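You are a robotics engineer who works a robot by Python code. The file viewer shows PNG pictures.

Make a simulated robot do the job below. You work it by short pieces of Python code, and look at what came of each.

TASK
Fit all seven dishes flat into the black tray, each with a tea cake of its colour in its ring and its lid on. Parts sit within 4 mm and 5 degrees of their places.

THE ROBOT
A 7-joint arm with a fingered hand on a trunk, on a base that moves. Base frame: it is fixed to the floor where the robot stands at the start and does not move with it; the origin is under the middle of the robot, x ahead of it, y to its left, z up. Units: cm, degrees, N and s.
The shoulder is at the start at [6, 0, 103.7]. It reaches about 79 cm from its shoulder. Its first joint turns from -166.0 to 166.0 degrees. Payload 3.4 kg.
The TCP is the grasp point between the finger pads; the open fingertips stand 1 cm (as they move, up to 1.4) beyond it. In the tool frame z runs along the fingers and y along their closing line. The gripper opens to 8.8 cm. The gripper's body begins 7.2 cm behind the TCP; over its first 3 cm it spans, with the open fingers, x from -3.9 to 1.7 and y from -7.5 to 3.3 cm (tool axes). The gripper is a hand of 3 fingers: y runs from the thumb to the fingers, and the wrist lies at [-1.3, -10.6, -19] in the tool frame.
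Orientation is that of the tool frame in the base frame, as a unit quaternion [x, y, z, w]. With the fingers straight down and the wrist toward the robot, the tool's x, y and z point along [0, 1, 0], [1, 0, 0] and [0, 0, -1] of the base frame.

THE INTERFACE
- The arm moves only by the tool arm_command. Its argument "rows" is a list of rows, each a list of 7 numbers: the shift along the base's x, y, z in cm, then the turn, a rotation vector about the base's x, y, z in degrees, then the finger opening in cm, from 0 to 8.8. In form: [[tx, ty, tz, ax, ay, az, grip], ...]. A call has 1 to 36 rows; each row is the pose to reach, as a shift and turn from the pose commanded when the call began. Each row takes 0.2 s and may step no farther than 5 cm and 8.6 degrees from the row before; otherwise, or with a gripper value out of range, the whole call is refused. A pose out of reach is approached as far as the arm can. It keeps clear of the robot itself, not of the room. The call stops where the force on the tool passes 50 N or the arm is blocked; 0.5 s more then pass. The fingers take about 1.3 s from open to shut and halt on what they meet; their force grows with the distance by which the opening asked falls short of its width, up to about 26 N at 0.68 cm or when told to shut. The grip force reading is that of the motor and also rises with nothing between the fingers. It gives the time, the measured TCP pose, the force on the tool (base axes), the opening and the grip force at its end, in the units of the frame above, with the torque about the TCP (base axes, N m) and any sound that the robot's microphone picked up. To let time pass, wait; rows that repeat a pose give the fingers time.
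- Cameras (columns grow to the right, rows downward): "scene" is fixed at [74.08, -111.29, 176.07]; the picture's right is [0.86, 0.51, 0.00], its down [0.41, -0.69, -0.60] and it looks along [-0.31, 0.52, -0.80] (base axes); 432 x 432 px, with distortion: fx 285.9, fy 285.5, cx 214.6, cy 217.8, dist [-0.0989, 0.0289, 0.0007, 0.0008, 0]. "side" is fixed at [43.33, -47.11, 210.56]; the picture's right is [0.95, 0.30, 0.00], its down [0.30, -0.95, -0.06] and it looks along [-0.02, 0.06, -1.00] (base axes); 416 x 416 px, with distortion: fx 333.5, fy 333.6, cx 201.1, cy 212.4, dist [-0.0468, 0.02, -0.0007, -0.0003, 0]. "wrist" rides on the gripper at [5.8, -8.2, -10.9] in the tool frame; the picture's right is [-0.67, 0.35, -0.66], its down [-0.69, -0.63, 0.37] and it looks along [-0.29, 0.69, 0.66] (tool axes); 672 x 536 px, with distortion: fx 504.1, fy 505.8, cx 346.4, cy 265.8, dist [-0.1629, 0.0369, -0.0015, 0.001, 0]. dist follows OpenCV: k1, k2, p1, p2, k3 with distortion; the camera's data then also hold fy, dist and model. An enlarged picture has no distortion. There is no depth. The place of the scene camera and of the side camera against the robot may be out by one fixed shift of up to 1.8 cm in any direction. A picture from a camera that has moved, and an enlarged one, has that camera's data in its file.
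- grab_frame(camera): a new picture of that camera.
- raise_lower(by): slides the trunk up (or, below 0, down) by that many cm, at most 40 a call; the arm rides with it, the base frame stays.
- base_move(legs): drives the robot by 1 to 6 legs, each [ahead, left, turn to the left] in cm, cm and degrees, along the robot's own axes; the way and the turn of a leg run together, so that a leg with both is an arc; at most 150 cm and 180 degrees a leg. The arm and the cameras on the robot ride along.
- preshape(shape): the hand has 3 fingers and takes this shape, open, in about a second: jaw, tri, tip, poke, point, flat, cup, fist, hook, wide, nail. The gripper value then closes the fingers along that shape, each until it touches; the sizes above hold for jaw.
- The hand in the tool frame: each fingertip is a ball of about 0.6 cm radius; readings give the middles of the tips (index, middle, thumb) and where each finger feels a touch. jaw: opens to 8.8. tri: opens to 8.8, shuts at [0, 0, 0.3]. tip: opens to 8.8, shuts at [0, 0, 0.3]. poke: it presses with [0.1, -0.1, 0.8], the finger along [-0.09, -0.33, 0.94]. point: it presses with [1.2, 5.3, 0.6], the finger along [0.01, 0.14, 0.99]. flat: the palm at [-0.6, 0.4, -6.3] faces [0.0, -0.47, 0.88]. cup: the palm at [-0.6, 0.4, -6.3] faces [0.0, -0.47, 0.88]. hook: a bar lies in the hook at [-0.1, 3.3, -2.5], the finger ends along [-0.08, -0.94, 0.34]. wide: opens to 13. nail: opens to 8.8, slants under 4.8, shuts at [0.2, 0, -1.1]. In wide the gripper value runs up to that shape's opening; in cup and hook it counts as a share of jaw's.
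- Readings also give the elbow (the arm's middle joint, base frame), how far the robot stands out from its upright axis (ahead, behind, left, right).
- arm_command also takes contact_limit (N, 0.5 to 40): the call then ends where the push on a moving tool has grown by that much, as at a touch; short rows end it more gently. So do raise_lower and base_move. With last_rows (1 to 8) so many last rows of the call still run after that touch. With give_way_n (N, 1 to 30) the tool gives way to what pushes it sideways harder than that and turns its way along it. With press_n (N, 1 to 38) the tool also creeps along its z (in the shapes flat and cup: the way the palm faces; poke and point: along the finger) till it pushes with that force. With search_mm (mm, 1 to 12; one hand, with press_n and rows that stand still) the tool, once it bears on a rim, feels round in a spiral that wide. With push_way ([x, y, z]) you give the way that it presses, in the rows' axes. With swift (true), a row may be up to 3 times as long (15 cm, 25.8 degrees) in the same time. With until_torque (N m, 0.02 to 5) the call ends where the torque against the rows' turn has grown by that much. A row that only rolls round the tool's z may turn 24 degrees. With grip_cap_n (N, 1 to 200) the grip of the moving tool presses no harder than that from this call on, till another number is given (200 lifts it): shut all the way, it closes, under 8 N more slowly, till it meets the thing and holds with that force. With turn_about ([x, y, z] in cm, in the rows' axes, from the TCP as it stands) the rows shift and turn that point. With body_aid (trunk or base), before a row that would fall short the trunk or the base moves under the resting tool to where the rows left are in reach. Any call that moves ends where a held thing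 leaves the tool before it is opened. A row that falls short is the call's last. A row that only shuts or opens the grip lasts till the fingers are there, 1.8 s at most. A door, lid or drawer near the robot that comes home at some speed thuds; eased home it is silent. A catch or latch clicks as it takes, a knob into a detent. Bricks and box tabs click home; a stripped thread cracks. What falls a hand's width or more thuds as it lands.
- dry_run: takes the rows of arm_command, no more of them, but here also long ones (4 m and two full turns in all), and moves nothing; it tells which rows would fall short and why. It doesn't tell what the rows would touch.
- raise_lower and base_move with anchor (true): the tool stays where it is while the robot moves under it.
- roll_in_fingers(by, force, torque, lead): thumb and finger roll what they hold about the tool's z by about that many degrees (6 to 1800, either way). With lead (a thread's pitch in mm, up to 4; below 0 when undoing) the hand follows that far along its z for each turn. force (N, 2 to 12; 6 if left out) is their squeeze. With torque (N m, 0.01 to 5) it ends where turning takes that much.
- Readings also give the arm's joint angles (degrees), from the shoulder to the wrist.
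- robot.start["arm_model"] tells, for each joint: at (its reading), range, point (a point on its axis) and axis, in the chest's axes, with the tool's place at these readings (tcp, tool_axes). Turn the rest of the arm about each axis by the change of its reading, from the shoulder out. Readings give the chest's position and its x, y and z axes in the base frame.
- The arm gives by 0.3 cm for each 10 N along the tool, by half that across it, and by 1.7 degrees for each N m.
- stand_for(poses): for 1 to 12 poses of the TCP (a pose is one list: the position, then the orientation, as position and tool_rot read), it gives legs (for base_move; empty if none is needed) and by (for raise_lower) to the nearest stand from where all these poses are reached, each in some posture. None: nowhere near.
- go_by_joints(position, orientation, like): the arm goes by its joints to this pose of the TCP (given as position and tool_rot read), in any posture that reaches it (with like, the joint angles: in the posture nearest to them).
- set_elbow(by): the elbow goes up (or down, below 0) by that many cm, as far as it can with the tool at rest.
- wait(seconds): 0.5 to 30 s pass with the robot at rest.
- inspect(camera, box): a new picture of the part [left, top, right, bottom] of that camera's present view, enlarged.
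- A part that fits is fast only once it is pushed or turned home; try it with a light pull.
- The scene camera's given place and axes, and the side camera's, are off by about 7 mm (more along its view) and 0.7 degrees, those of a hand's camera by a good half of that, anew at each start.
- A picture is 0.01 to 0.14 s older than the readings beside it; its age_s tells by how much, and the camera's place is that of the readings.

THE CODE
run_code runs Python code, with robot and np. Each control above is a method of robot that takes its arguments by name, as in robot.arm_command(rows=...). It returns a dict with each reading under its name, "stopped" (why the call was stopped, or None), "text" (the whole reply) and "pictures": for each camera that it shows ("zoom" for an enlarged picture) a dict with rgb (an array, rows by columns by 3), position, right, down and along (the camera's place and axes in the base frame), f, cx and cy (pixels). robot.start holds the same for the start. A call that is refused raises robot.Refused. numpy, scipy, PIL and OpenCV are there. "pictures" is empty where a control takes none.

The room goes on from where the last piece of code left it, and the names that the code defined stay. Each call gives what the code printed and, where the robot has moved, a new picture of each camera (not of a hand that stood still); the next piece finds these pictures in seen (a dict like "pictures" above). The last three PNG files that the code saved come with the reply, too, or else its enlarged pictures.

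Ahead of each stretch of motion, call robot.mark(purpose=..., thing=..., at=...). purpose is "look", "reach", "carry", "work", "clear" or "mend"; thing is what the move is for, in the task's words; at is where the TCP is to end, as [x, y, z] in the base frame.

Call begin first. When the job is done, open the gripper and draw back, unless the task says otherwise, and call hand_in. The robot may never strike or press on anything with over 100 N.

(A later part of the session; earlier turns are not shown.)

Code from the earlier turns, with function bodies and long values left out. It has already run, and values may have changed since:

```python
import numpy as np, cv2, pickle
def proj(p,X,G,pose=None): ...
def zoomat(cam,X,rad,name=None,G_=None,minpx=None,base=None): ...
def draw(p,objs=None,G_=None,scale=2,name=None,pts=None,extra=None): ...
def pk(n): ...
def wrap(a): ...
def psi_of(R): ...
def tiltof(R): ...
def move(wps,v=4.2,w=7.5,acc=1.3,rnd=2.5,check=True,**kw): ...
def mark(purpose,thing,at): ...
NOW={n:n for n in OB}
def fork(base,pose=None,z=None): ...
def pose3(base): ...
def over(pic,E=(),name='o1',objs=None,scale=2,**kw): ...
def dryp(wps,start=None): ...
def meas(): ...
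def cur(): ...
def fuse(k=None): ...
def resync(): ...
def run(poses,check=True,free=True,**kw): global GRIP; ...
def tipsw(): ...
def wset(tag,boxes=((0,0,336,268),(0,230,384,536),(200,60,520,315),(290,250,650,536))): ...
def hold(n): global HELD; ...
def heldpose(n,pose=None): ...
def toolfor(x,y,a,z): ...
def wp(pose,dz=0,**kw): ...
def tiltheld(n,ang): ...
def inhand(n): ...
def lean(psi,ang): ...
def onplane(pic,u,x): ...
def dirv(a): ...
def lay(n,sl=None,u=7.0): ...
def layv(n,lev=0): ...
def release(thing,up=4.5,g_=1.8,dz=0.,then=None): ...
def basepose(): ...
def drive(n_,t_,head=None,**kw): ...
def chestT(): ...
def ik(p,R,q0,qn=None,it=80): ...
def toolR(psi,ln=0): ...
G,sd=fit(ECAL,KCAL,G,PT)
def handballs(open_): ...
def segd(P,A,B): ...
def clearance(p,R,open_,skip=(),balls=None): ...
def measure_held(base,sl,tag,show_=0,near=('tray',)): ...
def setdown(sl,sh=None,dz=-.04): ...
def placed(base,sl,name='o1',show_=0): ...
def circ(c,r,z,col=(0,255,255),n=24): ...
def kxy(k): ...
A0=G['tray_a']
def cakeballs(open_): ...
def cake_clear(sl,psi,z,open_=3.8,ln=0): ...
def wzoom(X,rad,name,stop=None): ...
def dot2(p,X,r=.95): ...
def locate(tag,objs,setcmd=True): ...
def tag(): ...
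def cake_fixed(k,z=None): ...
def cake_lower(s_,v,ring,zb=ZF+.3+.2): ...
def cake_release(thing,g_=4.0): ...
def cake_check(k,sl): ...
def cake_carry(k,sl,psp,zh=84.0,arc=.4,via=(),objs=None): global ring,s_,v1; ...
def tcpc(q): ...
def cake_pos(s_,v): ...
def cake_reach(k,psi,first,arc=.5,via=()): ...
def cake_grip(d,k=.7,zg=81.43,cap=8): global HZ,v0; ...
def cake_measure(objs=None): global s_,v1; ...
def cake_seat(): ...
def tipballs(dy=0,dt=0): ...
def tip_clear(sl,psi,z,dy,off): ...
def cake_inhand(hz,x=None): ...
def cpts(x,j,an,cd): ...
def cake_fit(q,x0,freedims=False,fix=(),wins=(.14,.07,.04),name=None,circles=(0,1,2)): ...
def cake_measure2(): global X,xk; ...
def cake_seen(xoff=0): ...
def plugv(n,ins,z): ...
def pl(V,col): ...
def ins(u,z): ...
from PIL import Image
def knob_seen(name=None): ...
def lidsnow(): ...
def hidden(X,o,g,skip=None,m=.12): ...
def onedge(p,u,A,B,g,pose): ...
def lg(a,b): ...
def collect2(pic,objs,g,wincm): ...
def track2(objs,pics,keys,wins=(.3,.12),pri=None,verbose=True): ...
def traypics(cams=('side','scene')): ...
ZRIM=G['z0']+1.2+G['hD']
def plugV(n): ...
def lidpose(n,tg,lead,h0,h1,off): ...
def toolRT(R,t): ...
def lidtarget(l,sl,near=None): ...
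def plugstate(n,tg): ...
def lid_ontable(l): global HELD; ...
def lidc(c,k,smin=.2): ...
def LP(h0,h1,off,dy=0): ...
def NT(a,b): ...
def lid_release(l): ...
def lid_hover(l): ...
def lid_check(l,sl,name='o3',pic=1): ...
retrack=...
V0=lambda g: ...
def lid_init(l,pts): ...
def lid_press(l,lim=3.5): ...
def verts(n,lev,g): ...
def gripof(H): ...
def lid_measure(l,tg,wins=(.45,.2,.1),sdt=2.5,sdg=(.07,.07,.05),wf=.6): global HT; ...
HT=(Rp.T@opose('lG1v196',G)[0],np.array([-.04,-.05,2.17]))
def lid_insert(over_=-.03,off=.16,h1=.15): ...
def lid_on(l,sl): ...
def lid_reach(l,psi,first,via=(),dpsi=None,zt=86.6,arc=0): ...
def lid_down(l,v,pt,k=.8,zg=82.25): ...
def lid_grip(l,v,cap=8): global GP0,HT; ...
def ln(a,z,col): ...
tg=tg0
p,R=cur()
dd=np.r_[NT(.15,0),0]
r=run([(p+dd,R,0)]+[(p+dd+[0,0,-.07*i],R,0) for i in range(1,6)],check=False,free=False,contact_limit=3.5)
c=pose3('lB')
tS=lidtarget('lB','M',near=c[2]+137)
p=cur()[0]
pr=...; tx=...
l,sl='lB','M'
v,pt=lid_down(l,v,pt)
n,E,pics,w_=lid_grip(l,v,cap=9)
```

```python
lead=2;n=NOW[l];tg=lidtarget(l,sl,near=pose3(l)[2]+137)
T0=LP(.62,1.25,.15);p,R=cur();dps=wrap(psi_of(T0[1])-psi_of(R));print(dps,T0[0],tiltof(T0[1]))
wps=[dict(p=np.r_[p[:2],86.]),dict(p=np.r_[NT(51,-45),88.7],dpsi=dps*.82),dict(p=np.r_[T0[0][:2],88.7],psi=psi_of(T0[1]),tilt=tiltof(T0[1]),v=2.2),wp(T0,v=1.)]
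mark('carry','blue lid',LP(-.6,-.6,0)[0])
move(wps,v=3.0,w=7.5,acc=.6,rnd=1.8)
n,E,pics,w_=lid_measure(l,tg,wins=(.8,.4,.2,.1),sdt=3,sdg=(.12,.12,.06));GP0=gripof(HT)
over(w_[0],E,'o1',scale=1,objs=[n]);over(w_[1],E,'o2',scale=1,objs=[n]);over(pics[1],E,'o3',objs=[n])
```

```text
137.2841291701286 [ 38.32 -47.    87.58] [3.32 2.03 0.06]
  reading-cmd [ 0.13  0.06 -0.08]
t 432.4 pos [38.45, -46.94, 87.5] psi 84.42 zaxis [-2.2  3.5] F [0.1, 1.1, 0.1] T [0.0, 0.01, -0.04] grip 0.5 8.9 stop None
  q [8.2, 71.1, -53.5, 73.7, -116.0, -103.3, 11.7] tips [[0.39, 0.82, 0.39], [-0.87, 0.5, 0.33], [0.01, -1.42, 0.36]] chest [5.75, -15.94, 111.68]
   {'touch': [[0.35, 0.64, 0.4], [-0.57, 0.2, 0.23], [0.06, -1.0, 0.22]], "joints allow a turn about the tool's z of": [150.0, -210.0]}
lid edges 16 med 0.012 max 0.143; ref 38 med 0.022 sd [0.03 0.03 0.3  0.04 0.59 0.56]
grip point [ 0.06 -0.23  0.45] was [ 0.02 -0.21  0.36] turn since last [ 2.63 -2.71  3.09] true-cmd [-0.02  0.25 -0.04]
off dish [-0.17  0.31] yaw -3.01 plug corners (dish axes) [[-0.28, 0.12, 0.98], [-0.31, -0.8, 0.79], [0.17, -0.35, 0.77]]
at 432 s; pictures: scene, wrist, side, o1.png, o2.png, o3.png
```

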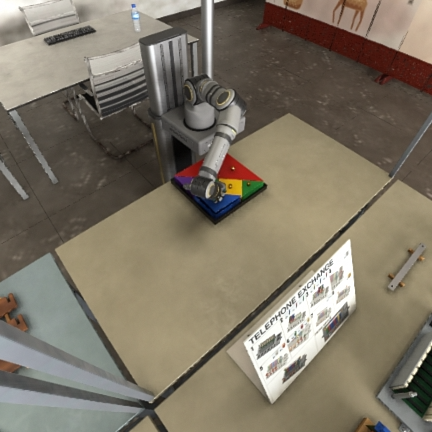

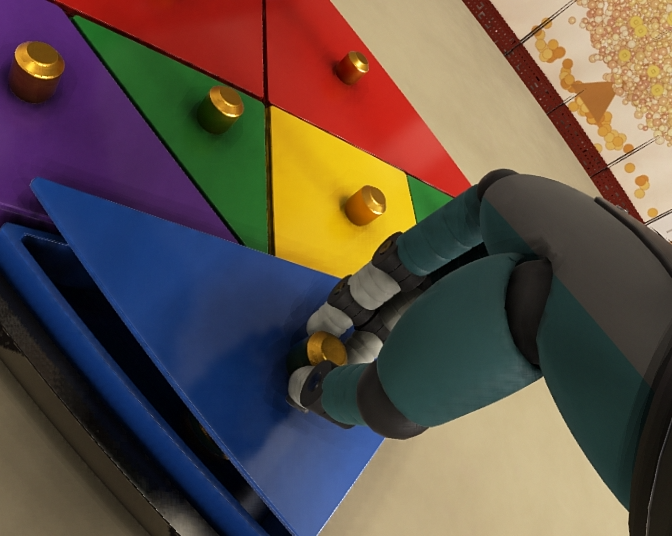

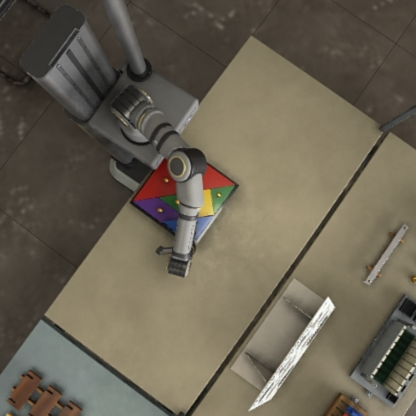

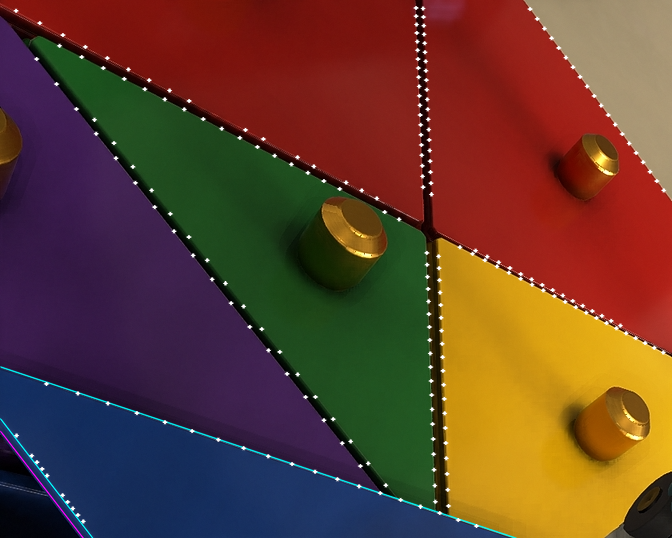

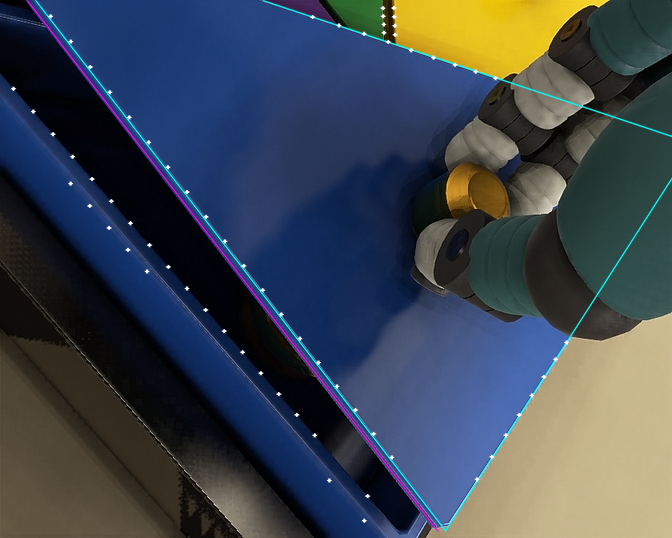

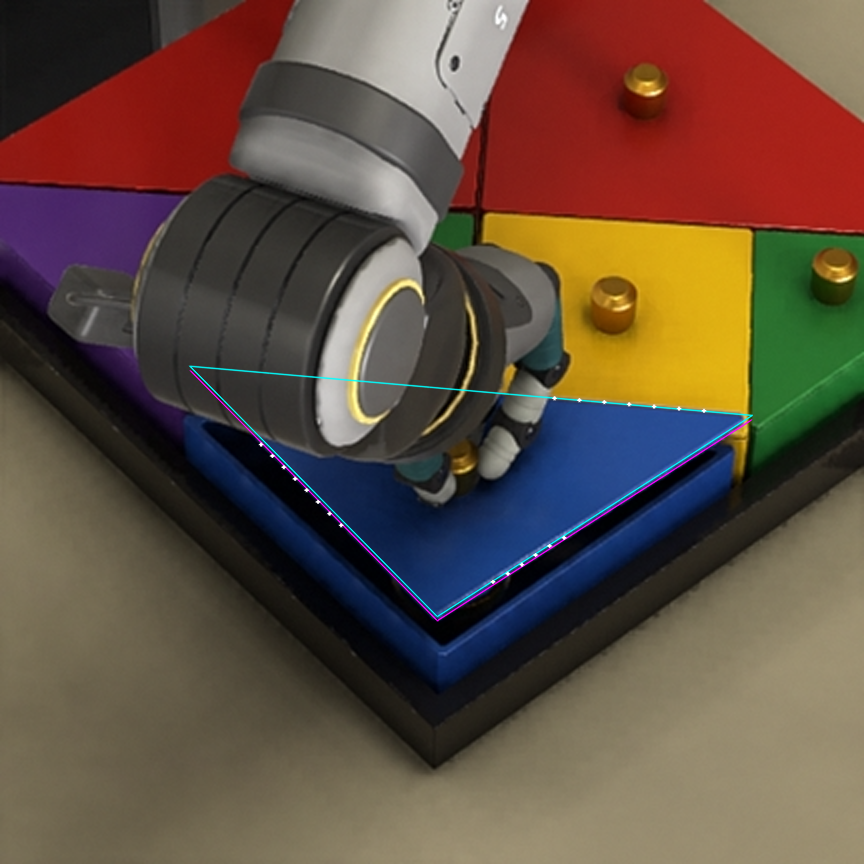

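```python
move([wp(LP(.12,.68,.16))],v=.3,w=1.5,acc=.25,rnd=0)
n,E,pics,w_=lid_measure(l,tg,wins=(.4,.2,.1),sdt=1.5)
over(w_[1],E,'o2',scale=1,objs=[n])
```

```text
reading-cmd [ 0.04  0.02 -0.06]
t 433.5 pos [38.44, -47.2, 87.1] psi 87.14 zaxis [-4.3  5.6] F [-0.9, 0.1, -0.4] T [0.02, -0.06, -0.03] grip 0.5 9.1 stop None
  q [12.1, 72.0, -49.1, 67.1, -120.8, -105.3, 14.0] tips [[0.39, 0.82, 0.39], [-0.87, 0.5, 0.33], [0.01, -1.42, 0.36]] chest [5.78, -15.99, 111.23]
   {'touch': [[0.33, 0.62, 0.38], [-0.62, 0.23, 0.28], [-0.01, -0.96, 0.33]], "joints allow a turn about the tool's z of": [150.0, -200.0]}
lid edges 15 med 0.016 max 0.099; ref 36 med 0.018 sd [0.03 0.03 0.31 0.04 0.51 0.52]
grip point [ 0.08 -0.22  0.45] was [ 0.06 -0.23  0.45] turn since last [ 0.11  0.02 -0.06] true-cmd [-0.04  0.2   0.01]
off dish [-0.16  0.11] yaw -0.08 plug corners (dish axes) [[0.03, -0.18, 0.67], [0.03, -0.2, 0.72], [0.04, -0.21, 0.16]]
at 433 s; pictures: scene, wrist, side, o2.png
```

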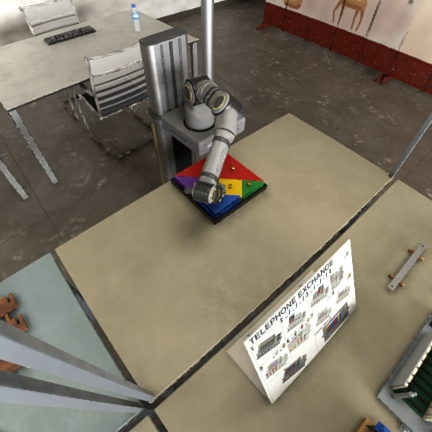

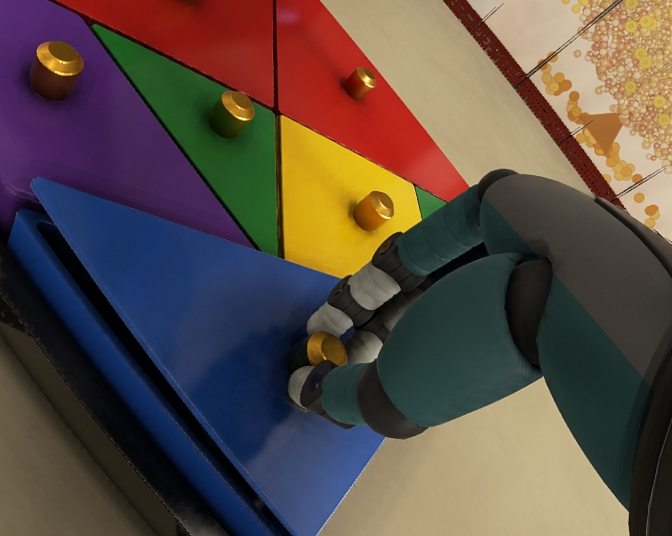

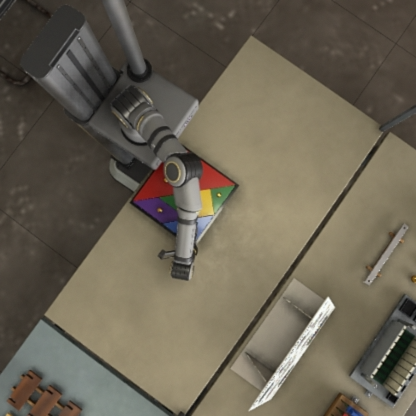

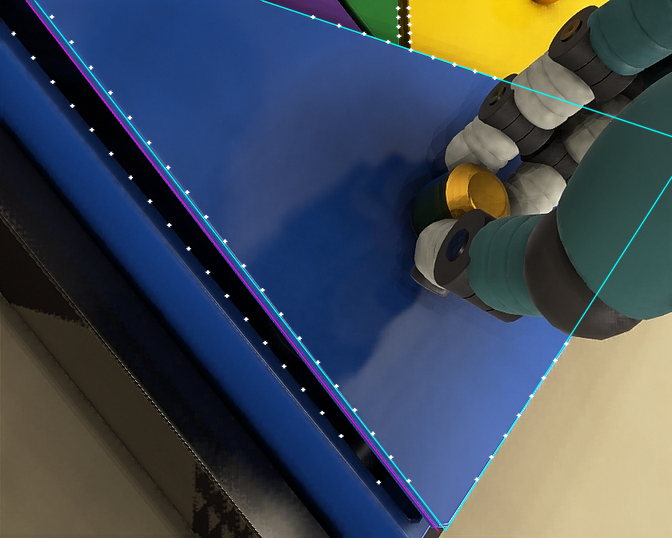

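```python
r=move([wp(LP(-.35,.2,.15)),wp(LP(-.38,.17,-.05)),wp(LP(-.46,-.2,-.05)),wp(LP(-.55,-.52,-.03)),wp(LP(-.66,-.66,-.01))],v=.2,w=1.3,acc=.2,rnd=0,contact_limit=3)
n,E,pics,w_=lid_measure(l,tg,wins=(.3,.15,.1),sdt=1.5);print(lay(n,sl))
over(w_[1],[],'o2',scale=1,objs=[]);over(pics[1],[],'o3',objs=[])
```

```text
reading-cmd [-0.02  0.15  0.08]
t 435.8 pos [38.44, -47.12, 86.1] psi 87.08 zaxis [-2.5  2.4] F [-1.0, 0.7, 0.8] T [-0.03, -0.01, 0.01] grip 0.48 8.5 stop None
  q [10.2, 71.0, -49.3, 71.3, -119.9, -100.4, 11.5] tips [[0.39, 0.82, 0.39], [-0.92, 0.53, 0.4], [-0.14, -1.4, 0.25]] chest [5.77, -15.97, 111.23]
   {'touch': [[0.29, 0.63, 0.46], [-0.63, 0.33, 0.39], [-0.14, -0.93, 0.29]], "joints allow a turn about the tool's z of": [330.0, -200.0]}
lid edges 14 med 0.008 max 0.069; ref 39 med 0.015 sd [0.03 0.03 0.28 0.04 0.52 0.54]
grip point [ 0.07 -0.18  0.44] was [ 0.06 -0.23  0.45] turn since last [-0.2   0.54 -0.63] true-cmd [0.06 0.08 0.05]
off dish [ 0.13 -0.04] yaw 0.36 plug corners (dish axes) [[-0.04, 0.06, -0.62], [-0.04, 0.17, -0.52], [-0.1, 0.12, -0.6]]
[0.16 0.01 0.84]
at 436 s; pictures: scene, wrist, side, o2.png, o3.png
```

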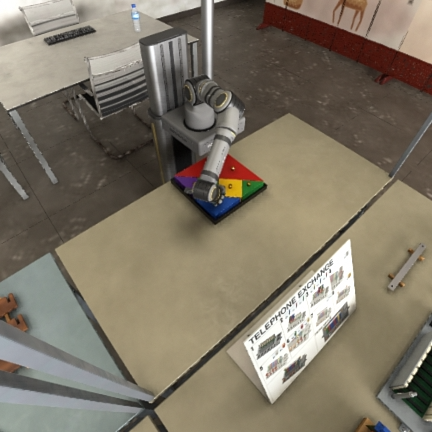

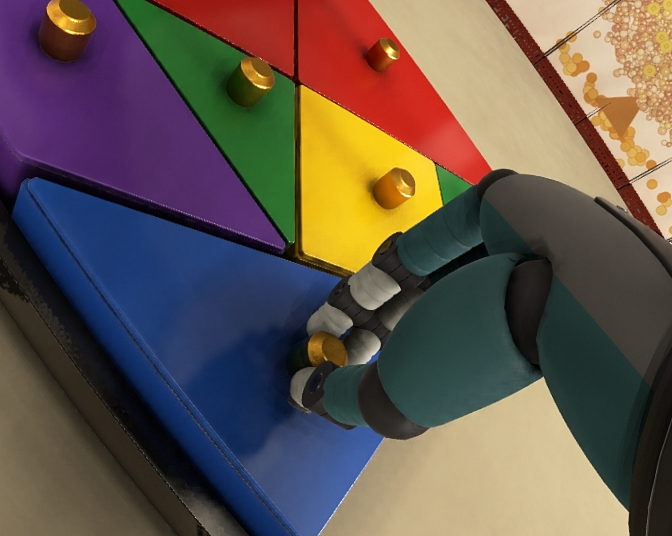

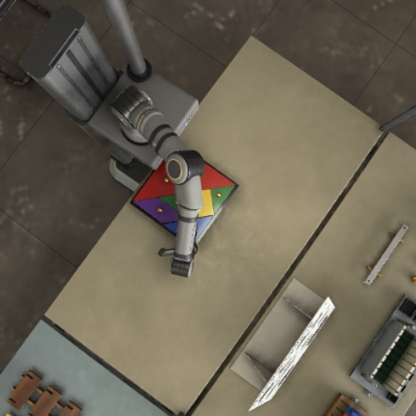

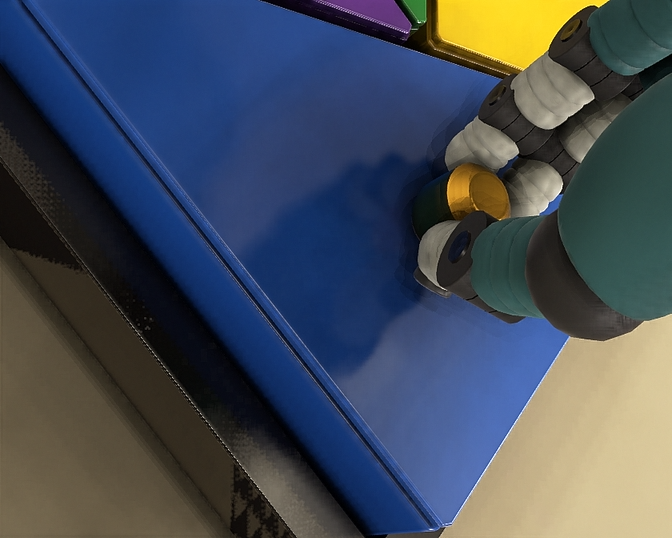

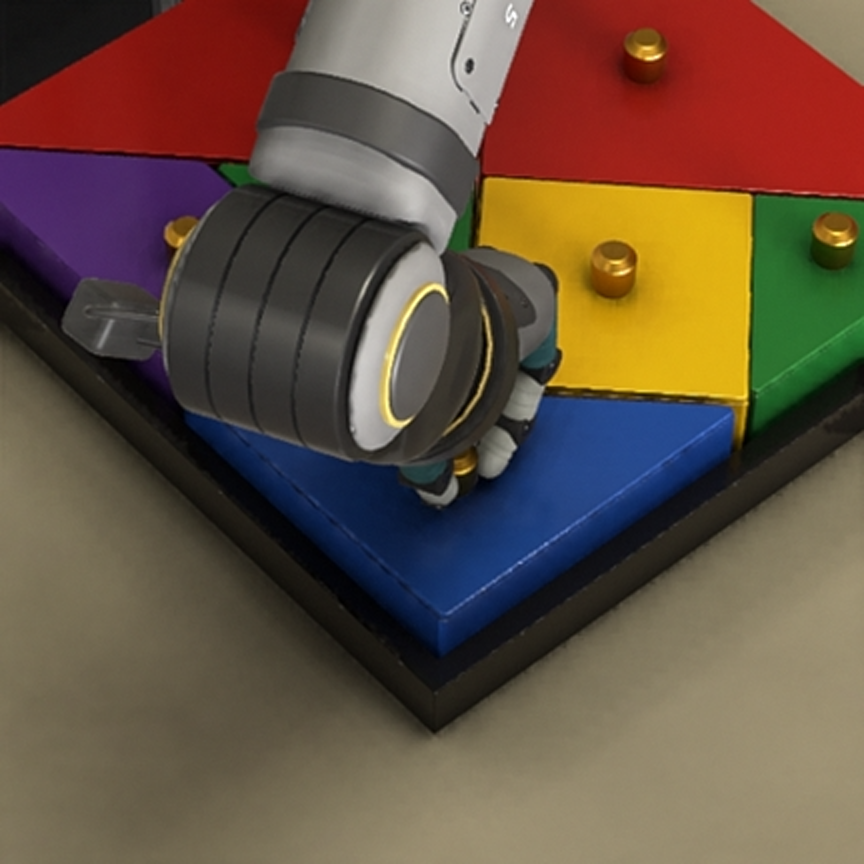

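```python
r=lid_press(l,3.5)
p=cur()[0];end=np.r_[NT(50,10),99.]
wps=[dict(p=np.r_[p[:2],92.],v=2.5),dict(p=end,psi=85+A0,tilt=[0,0,0],grip=8.8,arc=.6)]
tx=dryp(wps);print(tx[:300])
if r['stopped'] and tx.startswith('every'):
    lid_on(l,sl);lid_release(l);mark('clear','blue lid',end)
    move(wps,v=3.6,acc=.8,rnd=2.5,grip_cap_n=200)
    LID={'L1':'lR2','L2':'lR1','S1':'lG1','S2':'lG2','Q':'lY','P':'lP','M':'lB'}
    for s,m in LID.items():_=lid_check(m,s)
    c=np.r_[G['tray_x'],G['tray_y'],84.]
    draw(zoomat('scene',c,22,'_f1'),[],name='o3',scale=2);draw(zoomat('side',c,22,'_f2'),[],name='o2',scale=2)
```

```text
resync; off by [-0.01  0.16  0.41]
pressed stopped in row 5: th [-0.01  0.16  0.06] [0.0, -0.8, 1.2] None
every row is in reach
  reading-cmd [ 0.    0.   -0.04]
  reading-cmd [-0.05 -0.06 -0.28]
t 443.5 pos [50.59, -6.0, 98.72] psi 67.16 zaxis [0.2 0.2] F [-0.2, -1.0, 0.0] T [0.03, -0.02, 0.03] grip 8.68 0.1 stop None
  q [-67.4, 26.1, -56.1, 114.9, -108.1, -59.3, 67.9] tips [[0.52, 4.81, 0.39], [-0.96, 4.89, 0.33], [-0.01, -5.06, 0.08]] chest [5.6, -15.92, 111.31]
   {"joints allow a turn about the tool's z of": [70.0, -290.0]}
edges 6 med 0.014 p90 0.046 max 0.052
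lR2 off slot [-0.1   0.11 -0.05] plug corners [[0.03, -0.01, -0.58], [0.03, -0.04, -0.58], [0.05, -0.03, -0.6]]
edges 6 med 0.014 p90 0.031 max 0.098
lR1 off slot [-0.06  0.08  0.03] plug corners [[-0.0, -0.0, -0.65], [-0.0, 0.05, -0.64], [-0.03, 0.02, -0.66]]
edges 5 med 0.026 p90 0.072 max 0.073
lG1 off slot [-0.1   0.01 -0.11] plug corners [[-0.13, 0.05, -0.4], [-0.13, 0.0, -0.38], [-0.11, 0.03, -0.39]]
edges 6 med 0.010 p90 0.025 max 0.027
lG2 off slot [-0.02  0.06 -0.13] plug corners [[0.15, -0.09, -0.54], [0.15, -0.09, -0.54], [0.15, -0.09, -0.54]]
edges 8 med 0.012 p90 0.021 max 0.025
lY off slot [-0.04  0.18 -0.4 ] plug corners [[-0.02, 0.17, -0.57], [-0.02, 0.13, -0.56], [0.02, 0.13, -0.56], [0.02, 0.17, -0.57]]
edges 8 med 0.053 p90 0.094 max 0.119
lP off slot [-0.23  0.11 -0.56] plug corners [[-0.18, -0.05, -0.52], [-0.18, -0.16, -0.54], [-0.12, -0.22, -0.53], [-0.12, -0.1, -0.52]]
edges 6 med 0.026 p90 0.060 max 0.086
lB off slot [0.19 0.01 0.72] plug corners [[-0.07, 0.1, -0.53], [-0.07, 0.18, -0.52], [-0.11, 0.14, -0.53]]
at 444 s; pictures: scene, wrist, side, o3.png, o2.png
```

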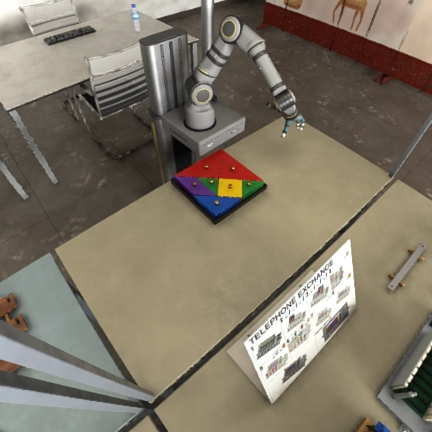

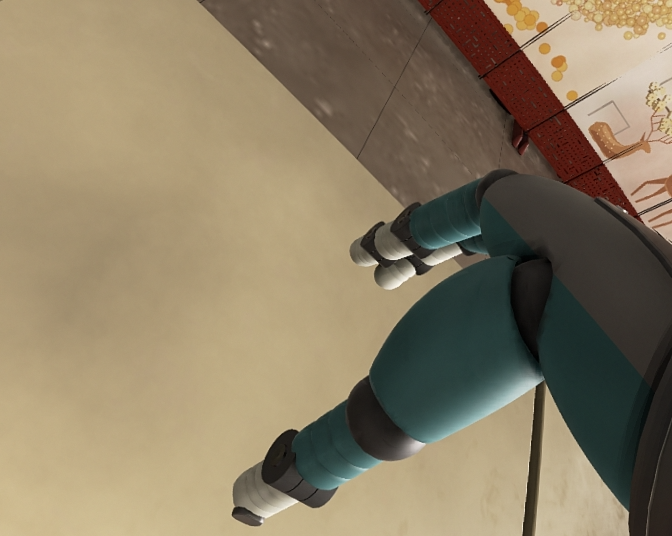

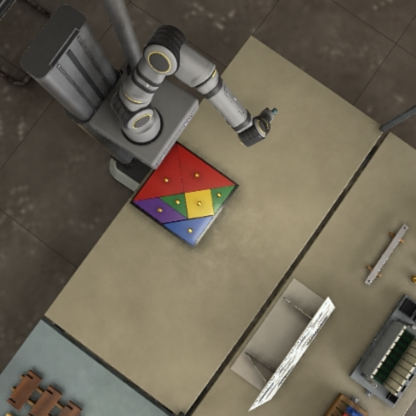

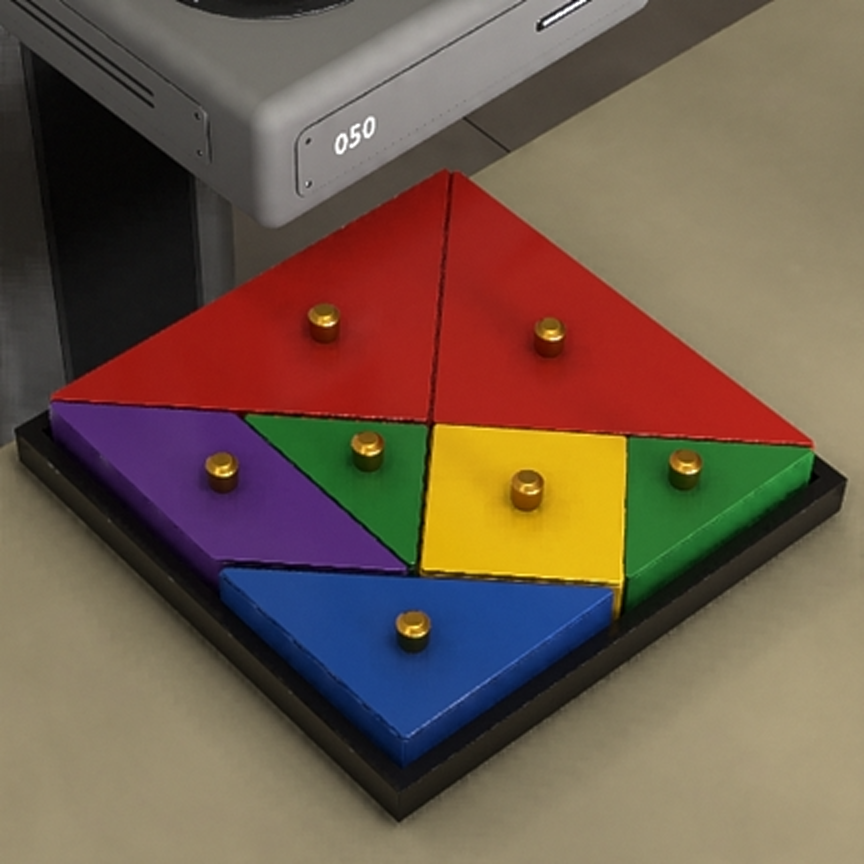

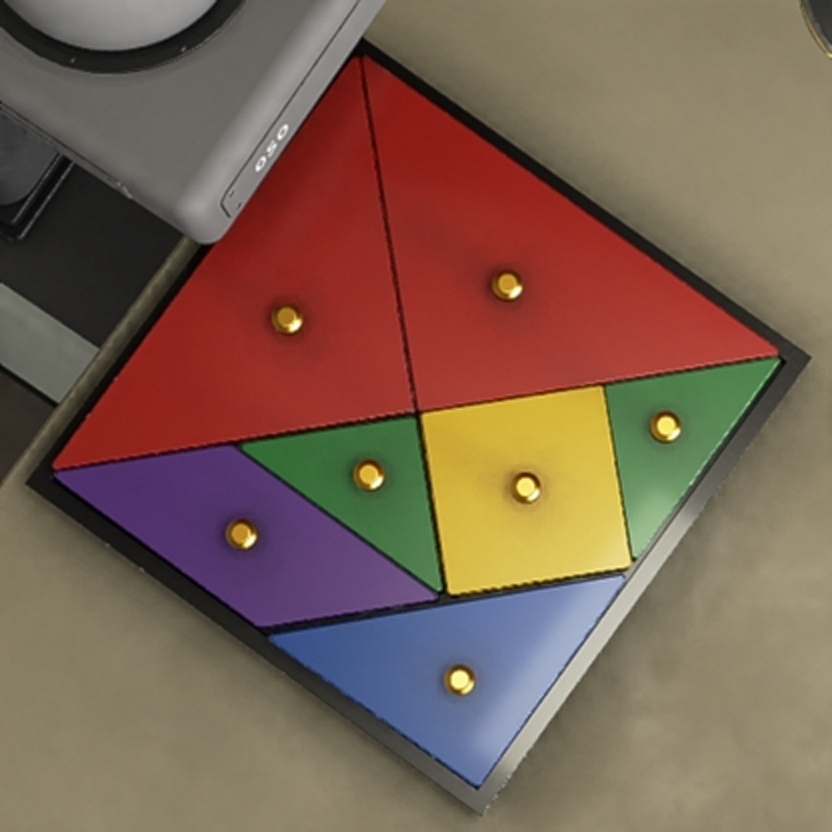

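```python
tr0=pose3('tray');nT=fork('tray');pics=traypics();E,sd=track2([nT],pics,pk(nT),wins=(.3,.12));print('tray moved',pose3('tray')-tr0)
def knobfit(m):
    c=pose3(m)[:2];X0=np.r_[c,ZRIM+.3+1.42];qs=[zoomat(cam,X0,2.2 if cam=='scene' else 2.5,'_k'+cam) for cam in ('side','scene')]
    return X0,qs
tiles=[];KQ={}
for s,m in LID.items():
    X0,qs=knobfit(m);KQ[m]=(X0,[dict(q) for q in qs]);row=[]
    for q in qs:
        an=np.linspace(0,2*np.pi,40);im=np.ascontiguousarray(q['rgb']).copy();u0=proj(q,X0,G)[0];sc=q['f']/np.linalg.norm(X0-q['position']);hw=int(sc*1.8)
        x0,y0=int(u0[0])-hw,int(u0[1])-hw;cr=im[max(y0,0):y0+2*hw,max(x0,0):x0+2*hw];k=200/(2*hw);cr=cv2.resize(cr,(200,200),interpolation=cv2.INTER_CUBIC)
        U=(proj(q,X0+np.c_[.78*np.cos(an),.78*np.sin(an),0*an],G)-[x0,y0]+.5)*k-.5
        cv2.polylines(cr,[np.round(U*16).astype(np.int32)],True,(0,255,255),1,cv2.LINE_AA,4);cv2.putText(cr,m,(3,14),0,.5,(255,255,255));row.append(cr)
    tiles.append(np.vstack(row))
Image.fromarray(np.hstack(tiles)).save('o1.png')
q=zoomat('scene',np.r_[pose3('lG1')[:2],84],7,'_s');draw(q,[],name='o2',scale=2)
q=zoomat('scene',np.r_[NT(40,-36),84],9,'_s');draw(q,[],name='o3',scale=2)
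```

```text
edges 9 med 0.021 p90 0.038 max 0.043
tray moved [-0.01  0.01  0.08]
at 444 s; pictures: o1.png, o2.png, o3.png
```

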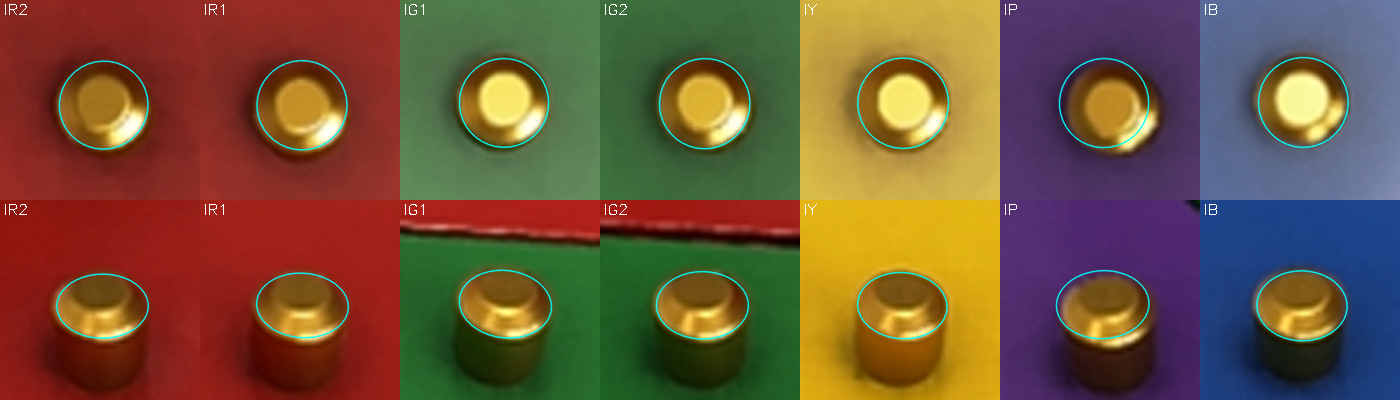

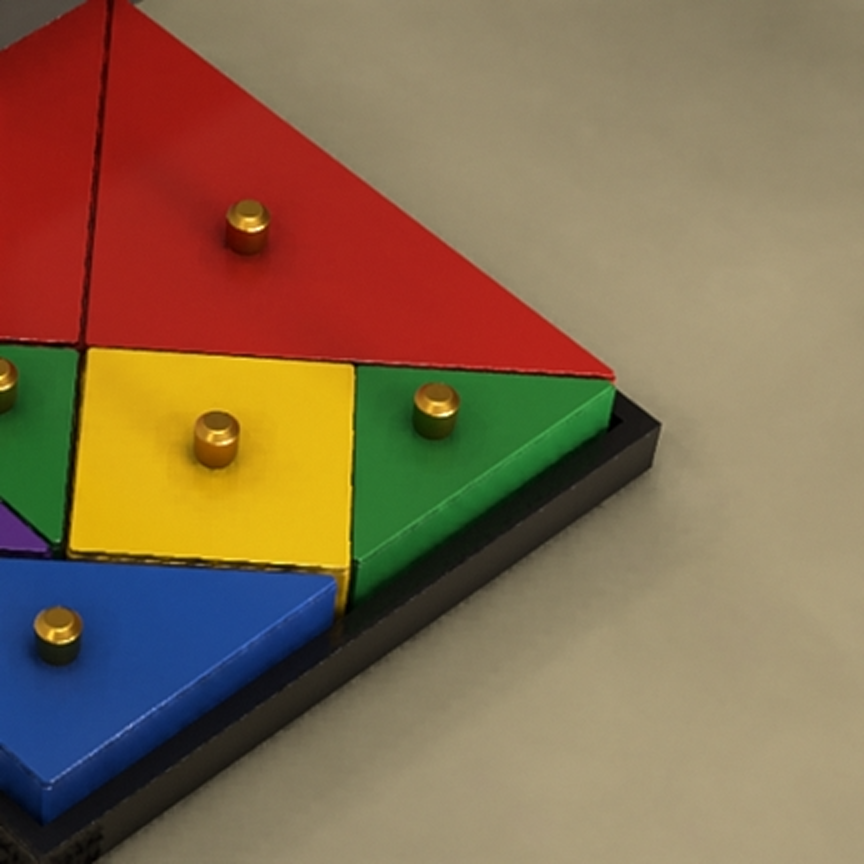

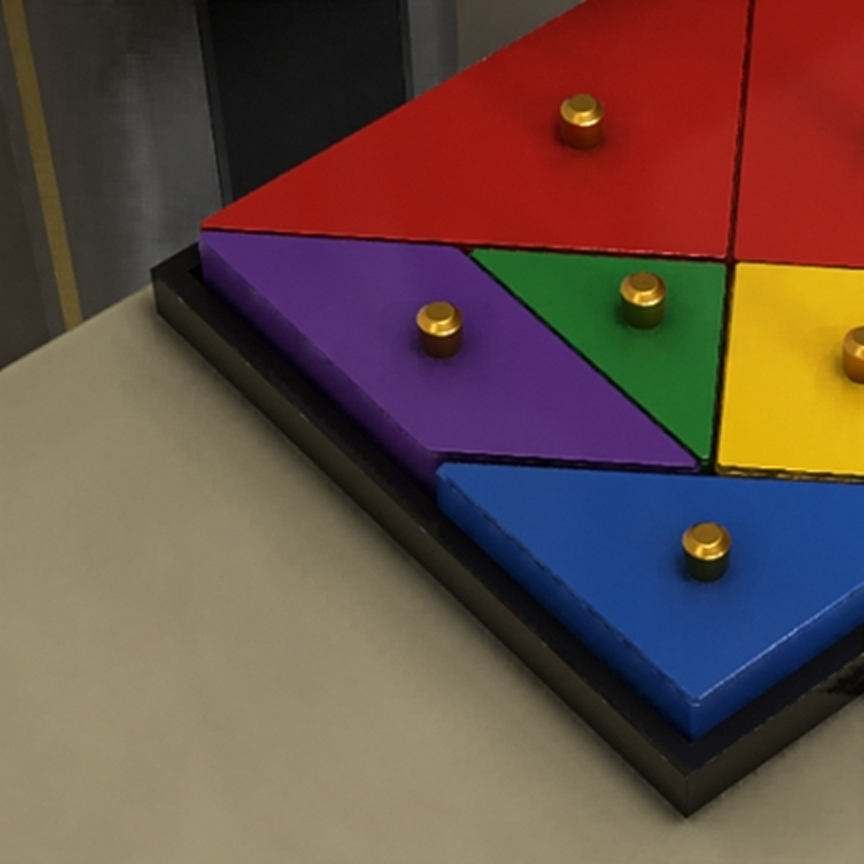

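Request:
hand_in()

```text
Handed in.
```

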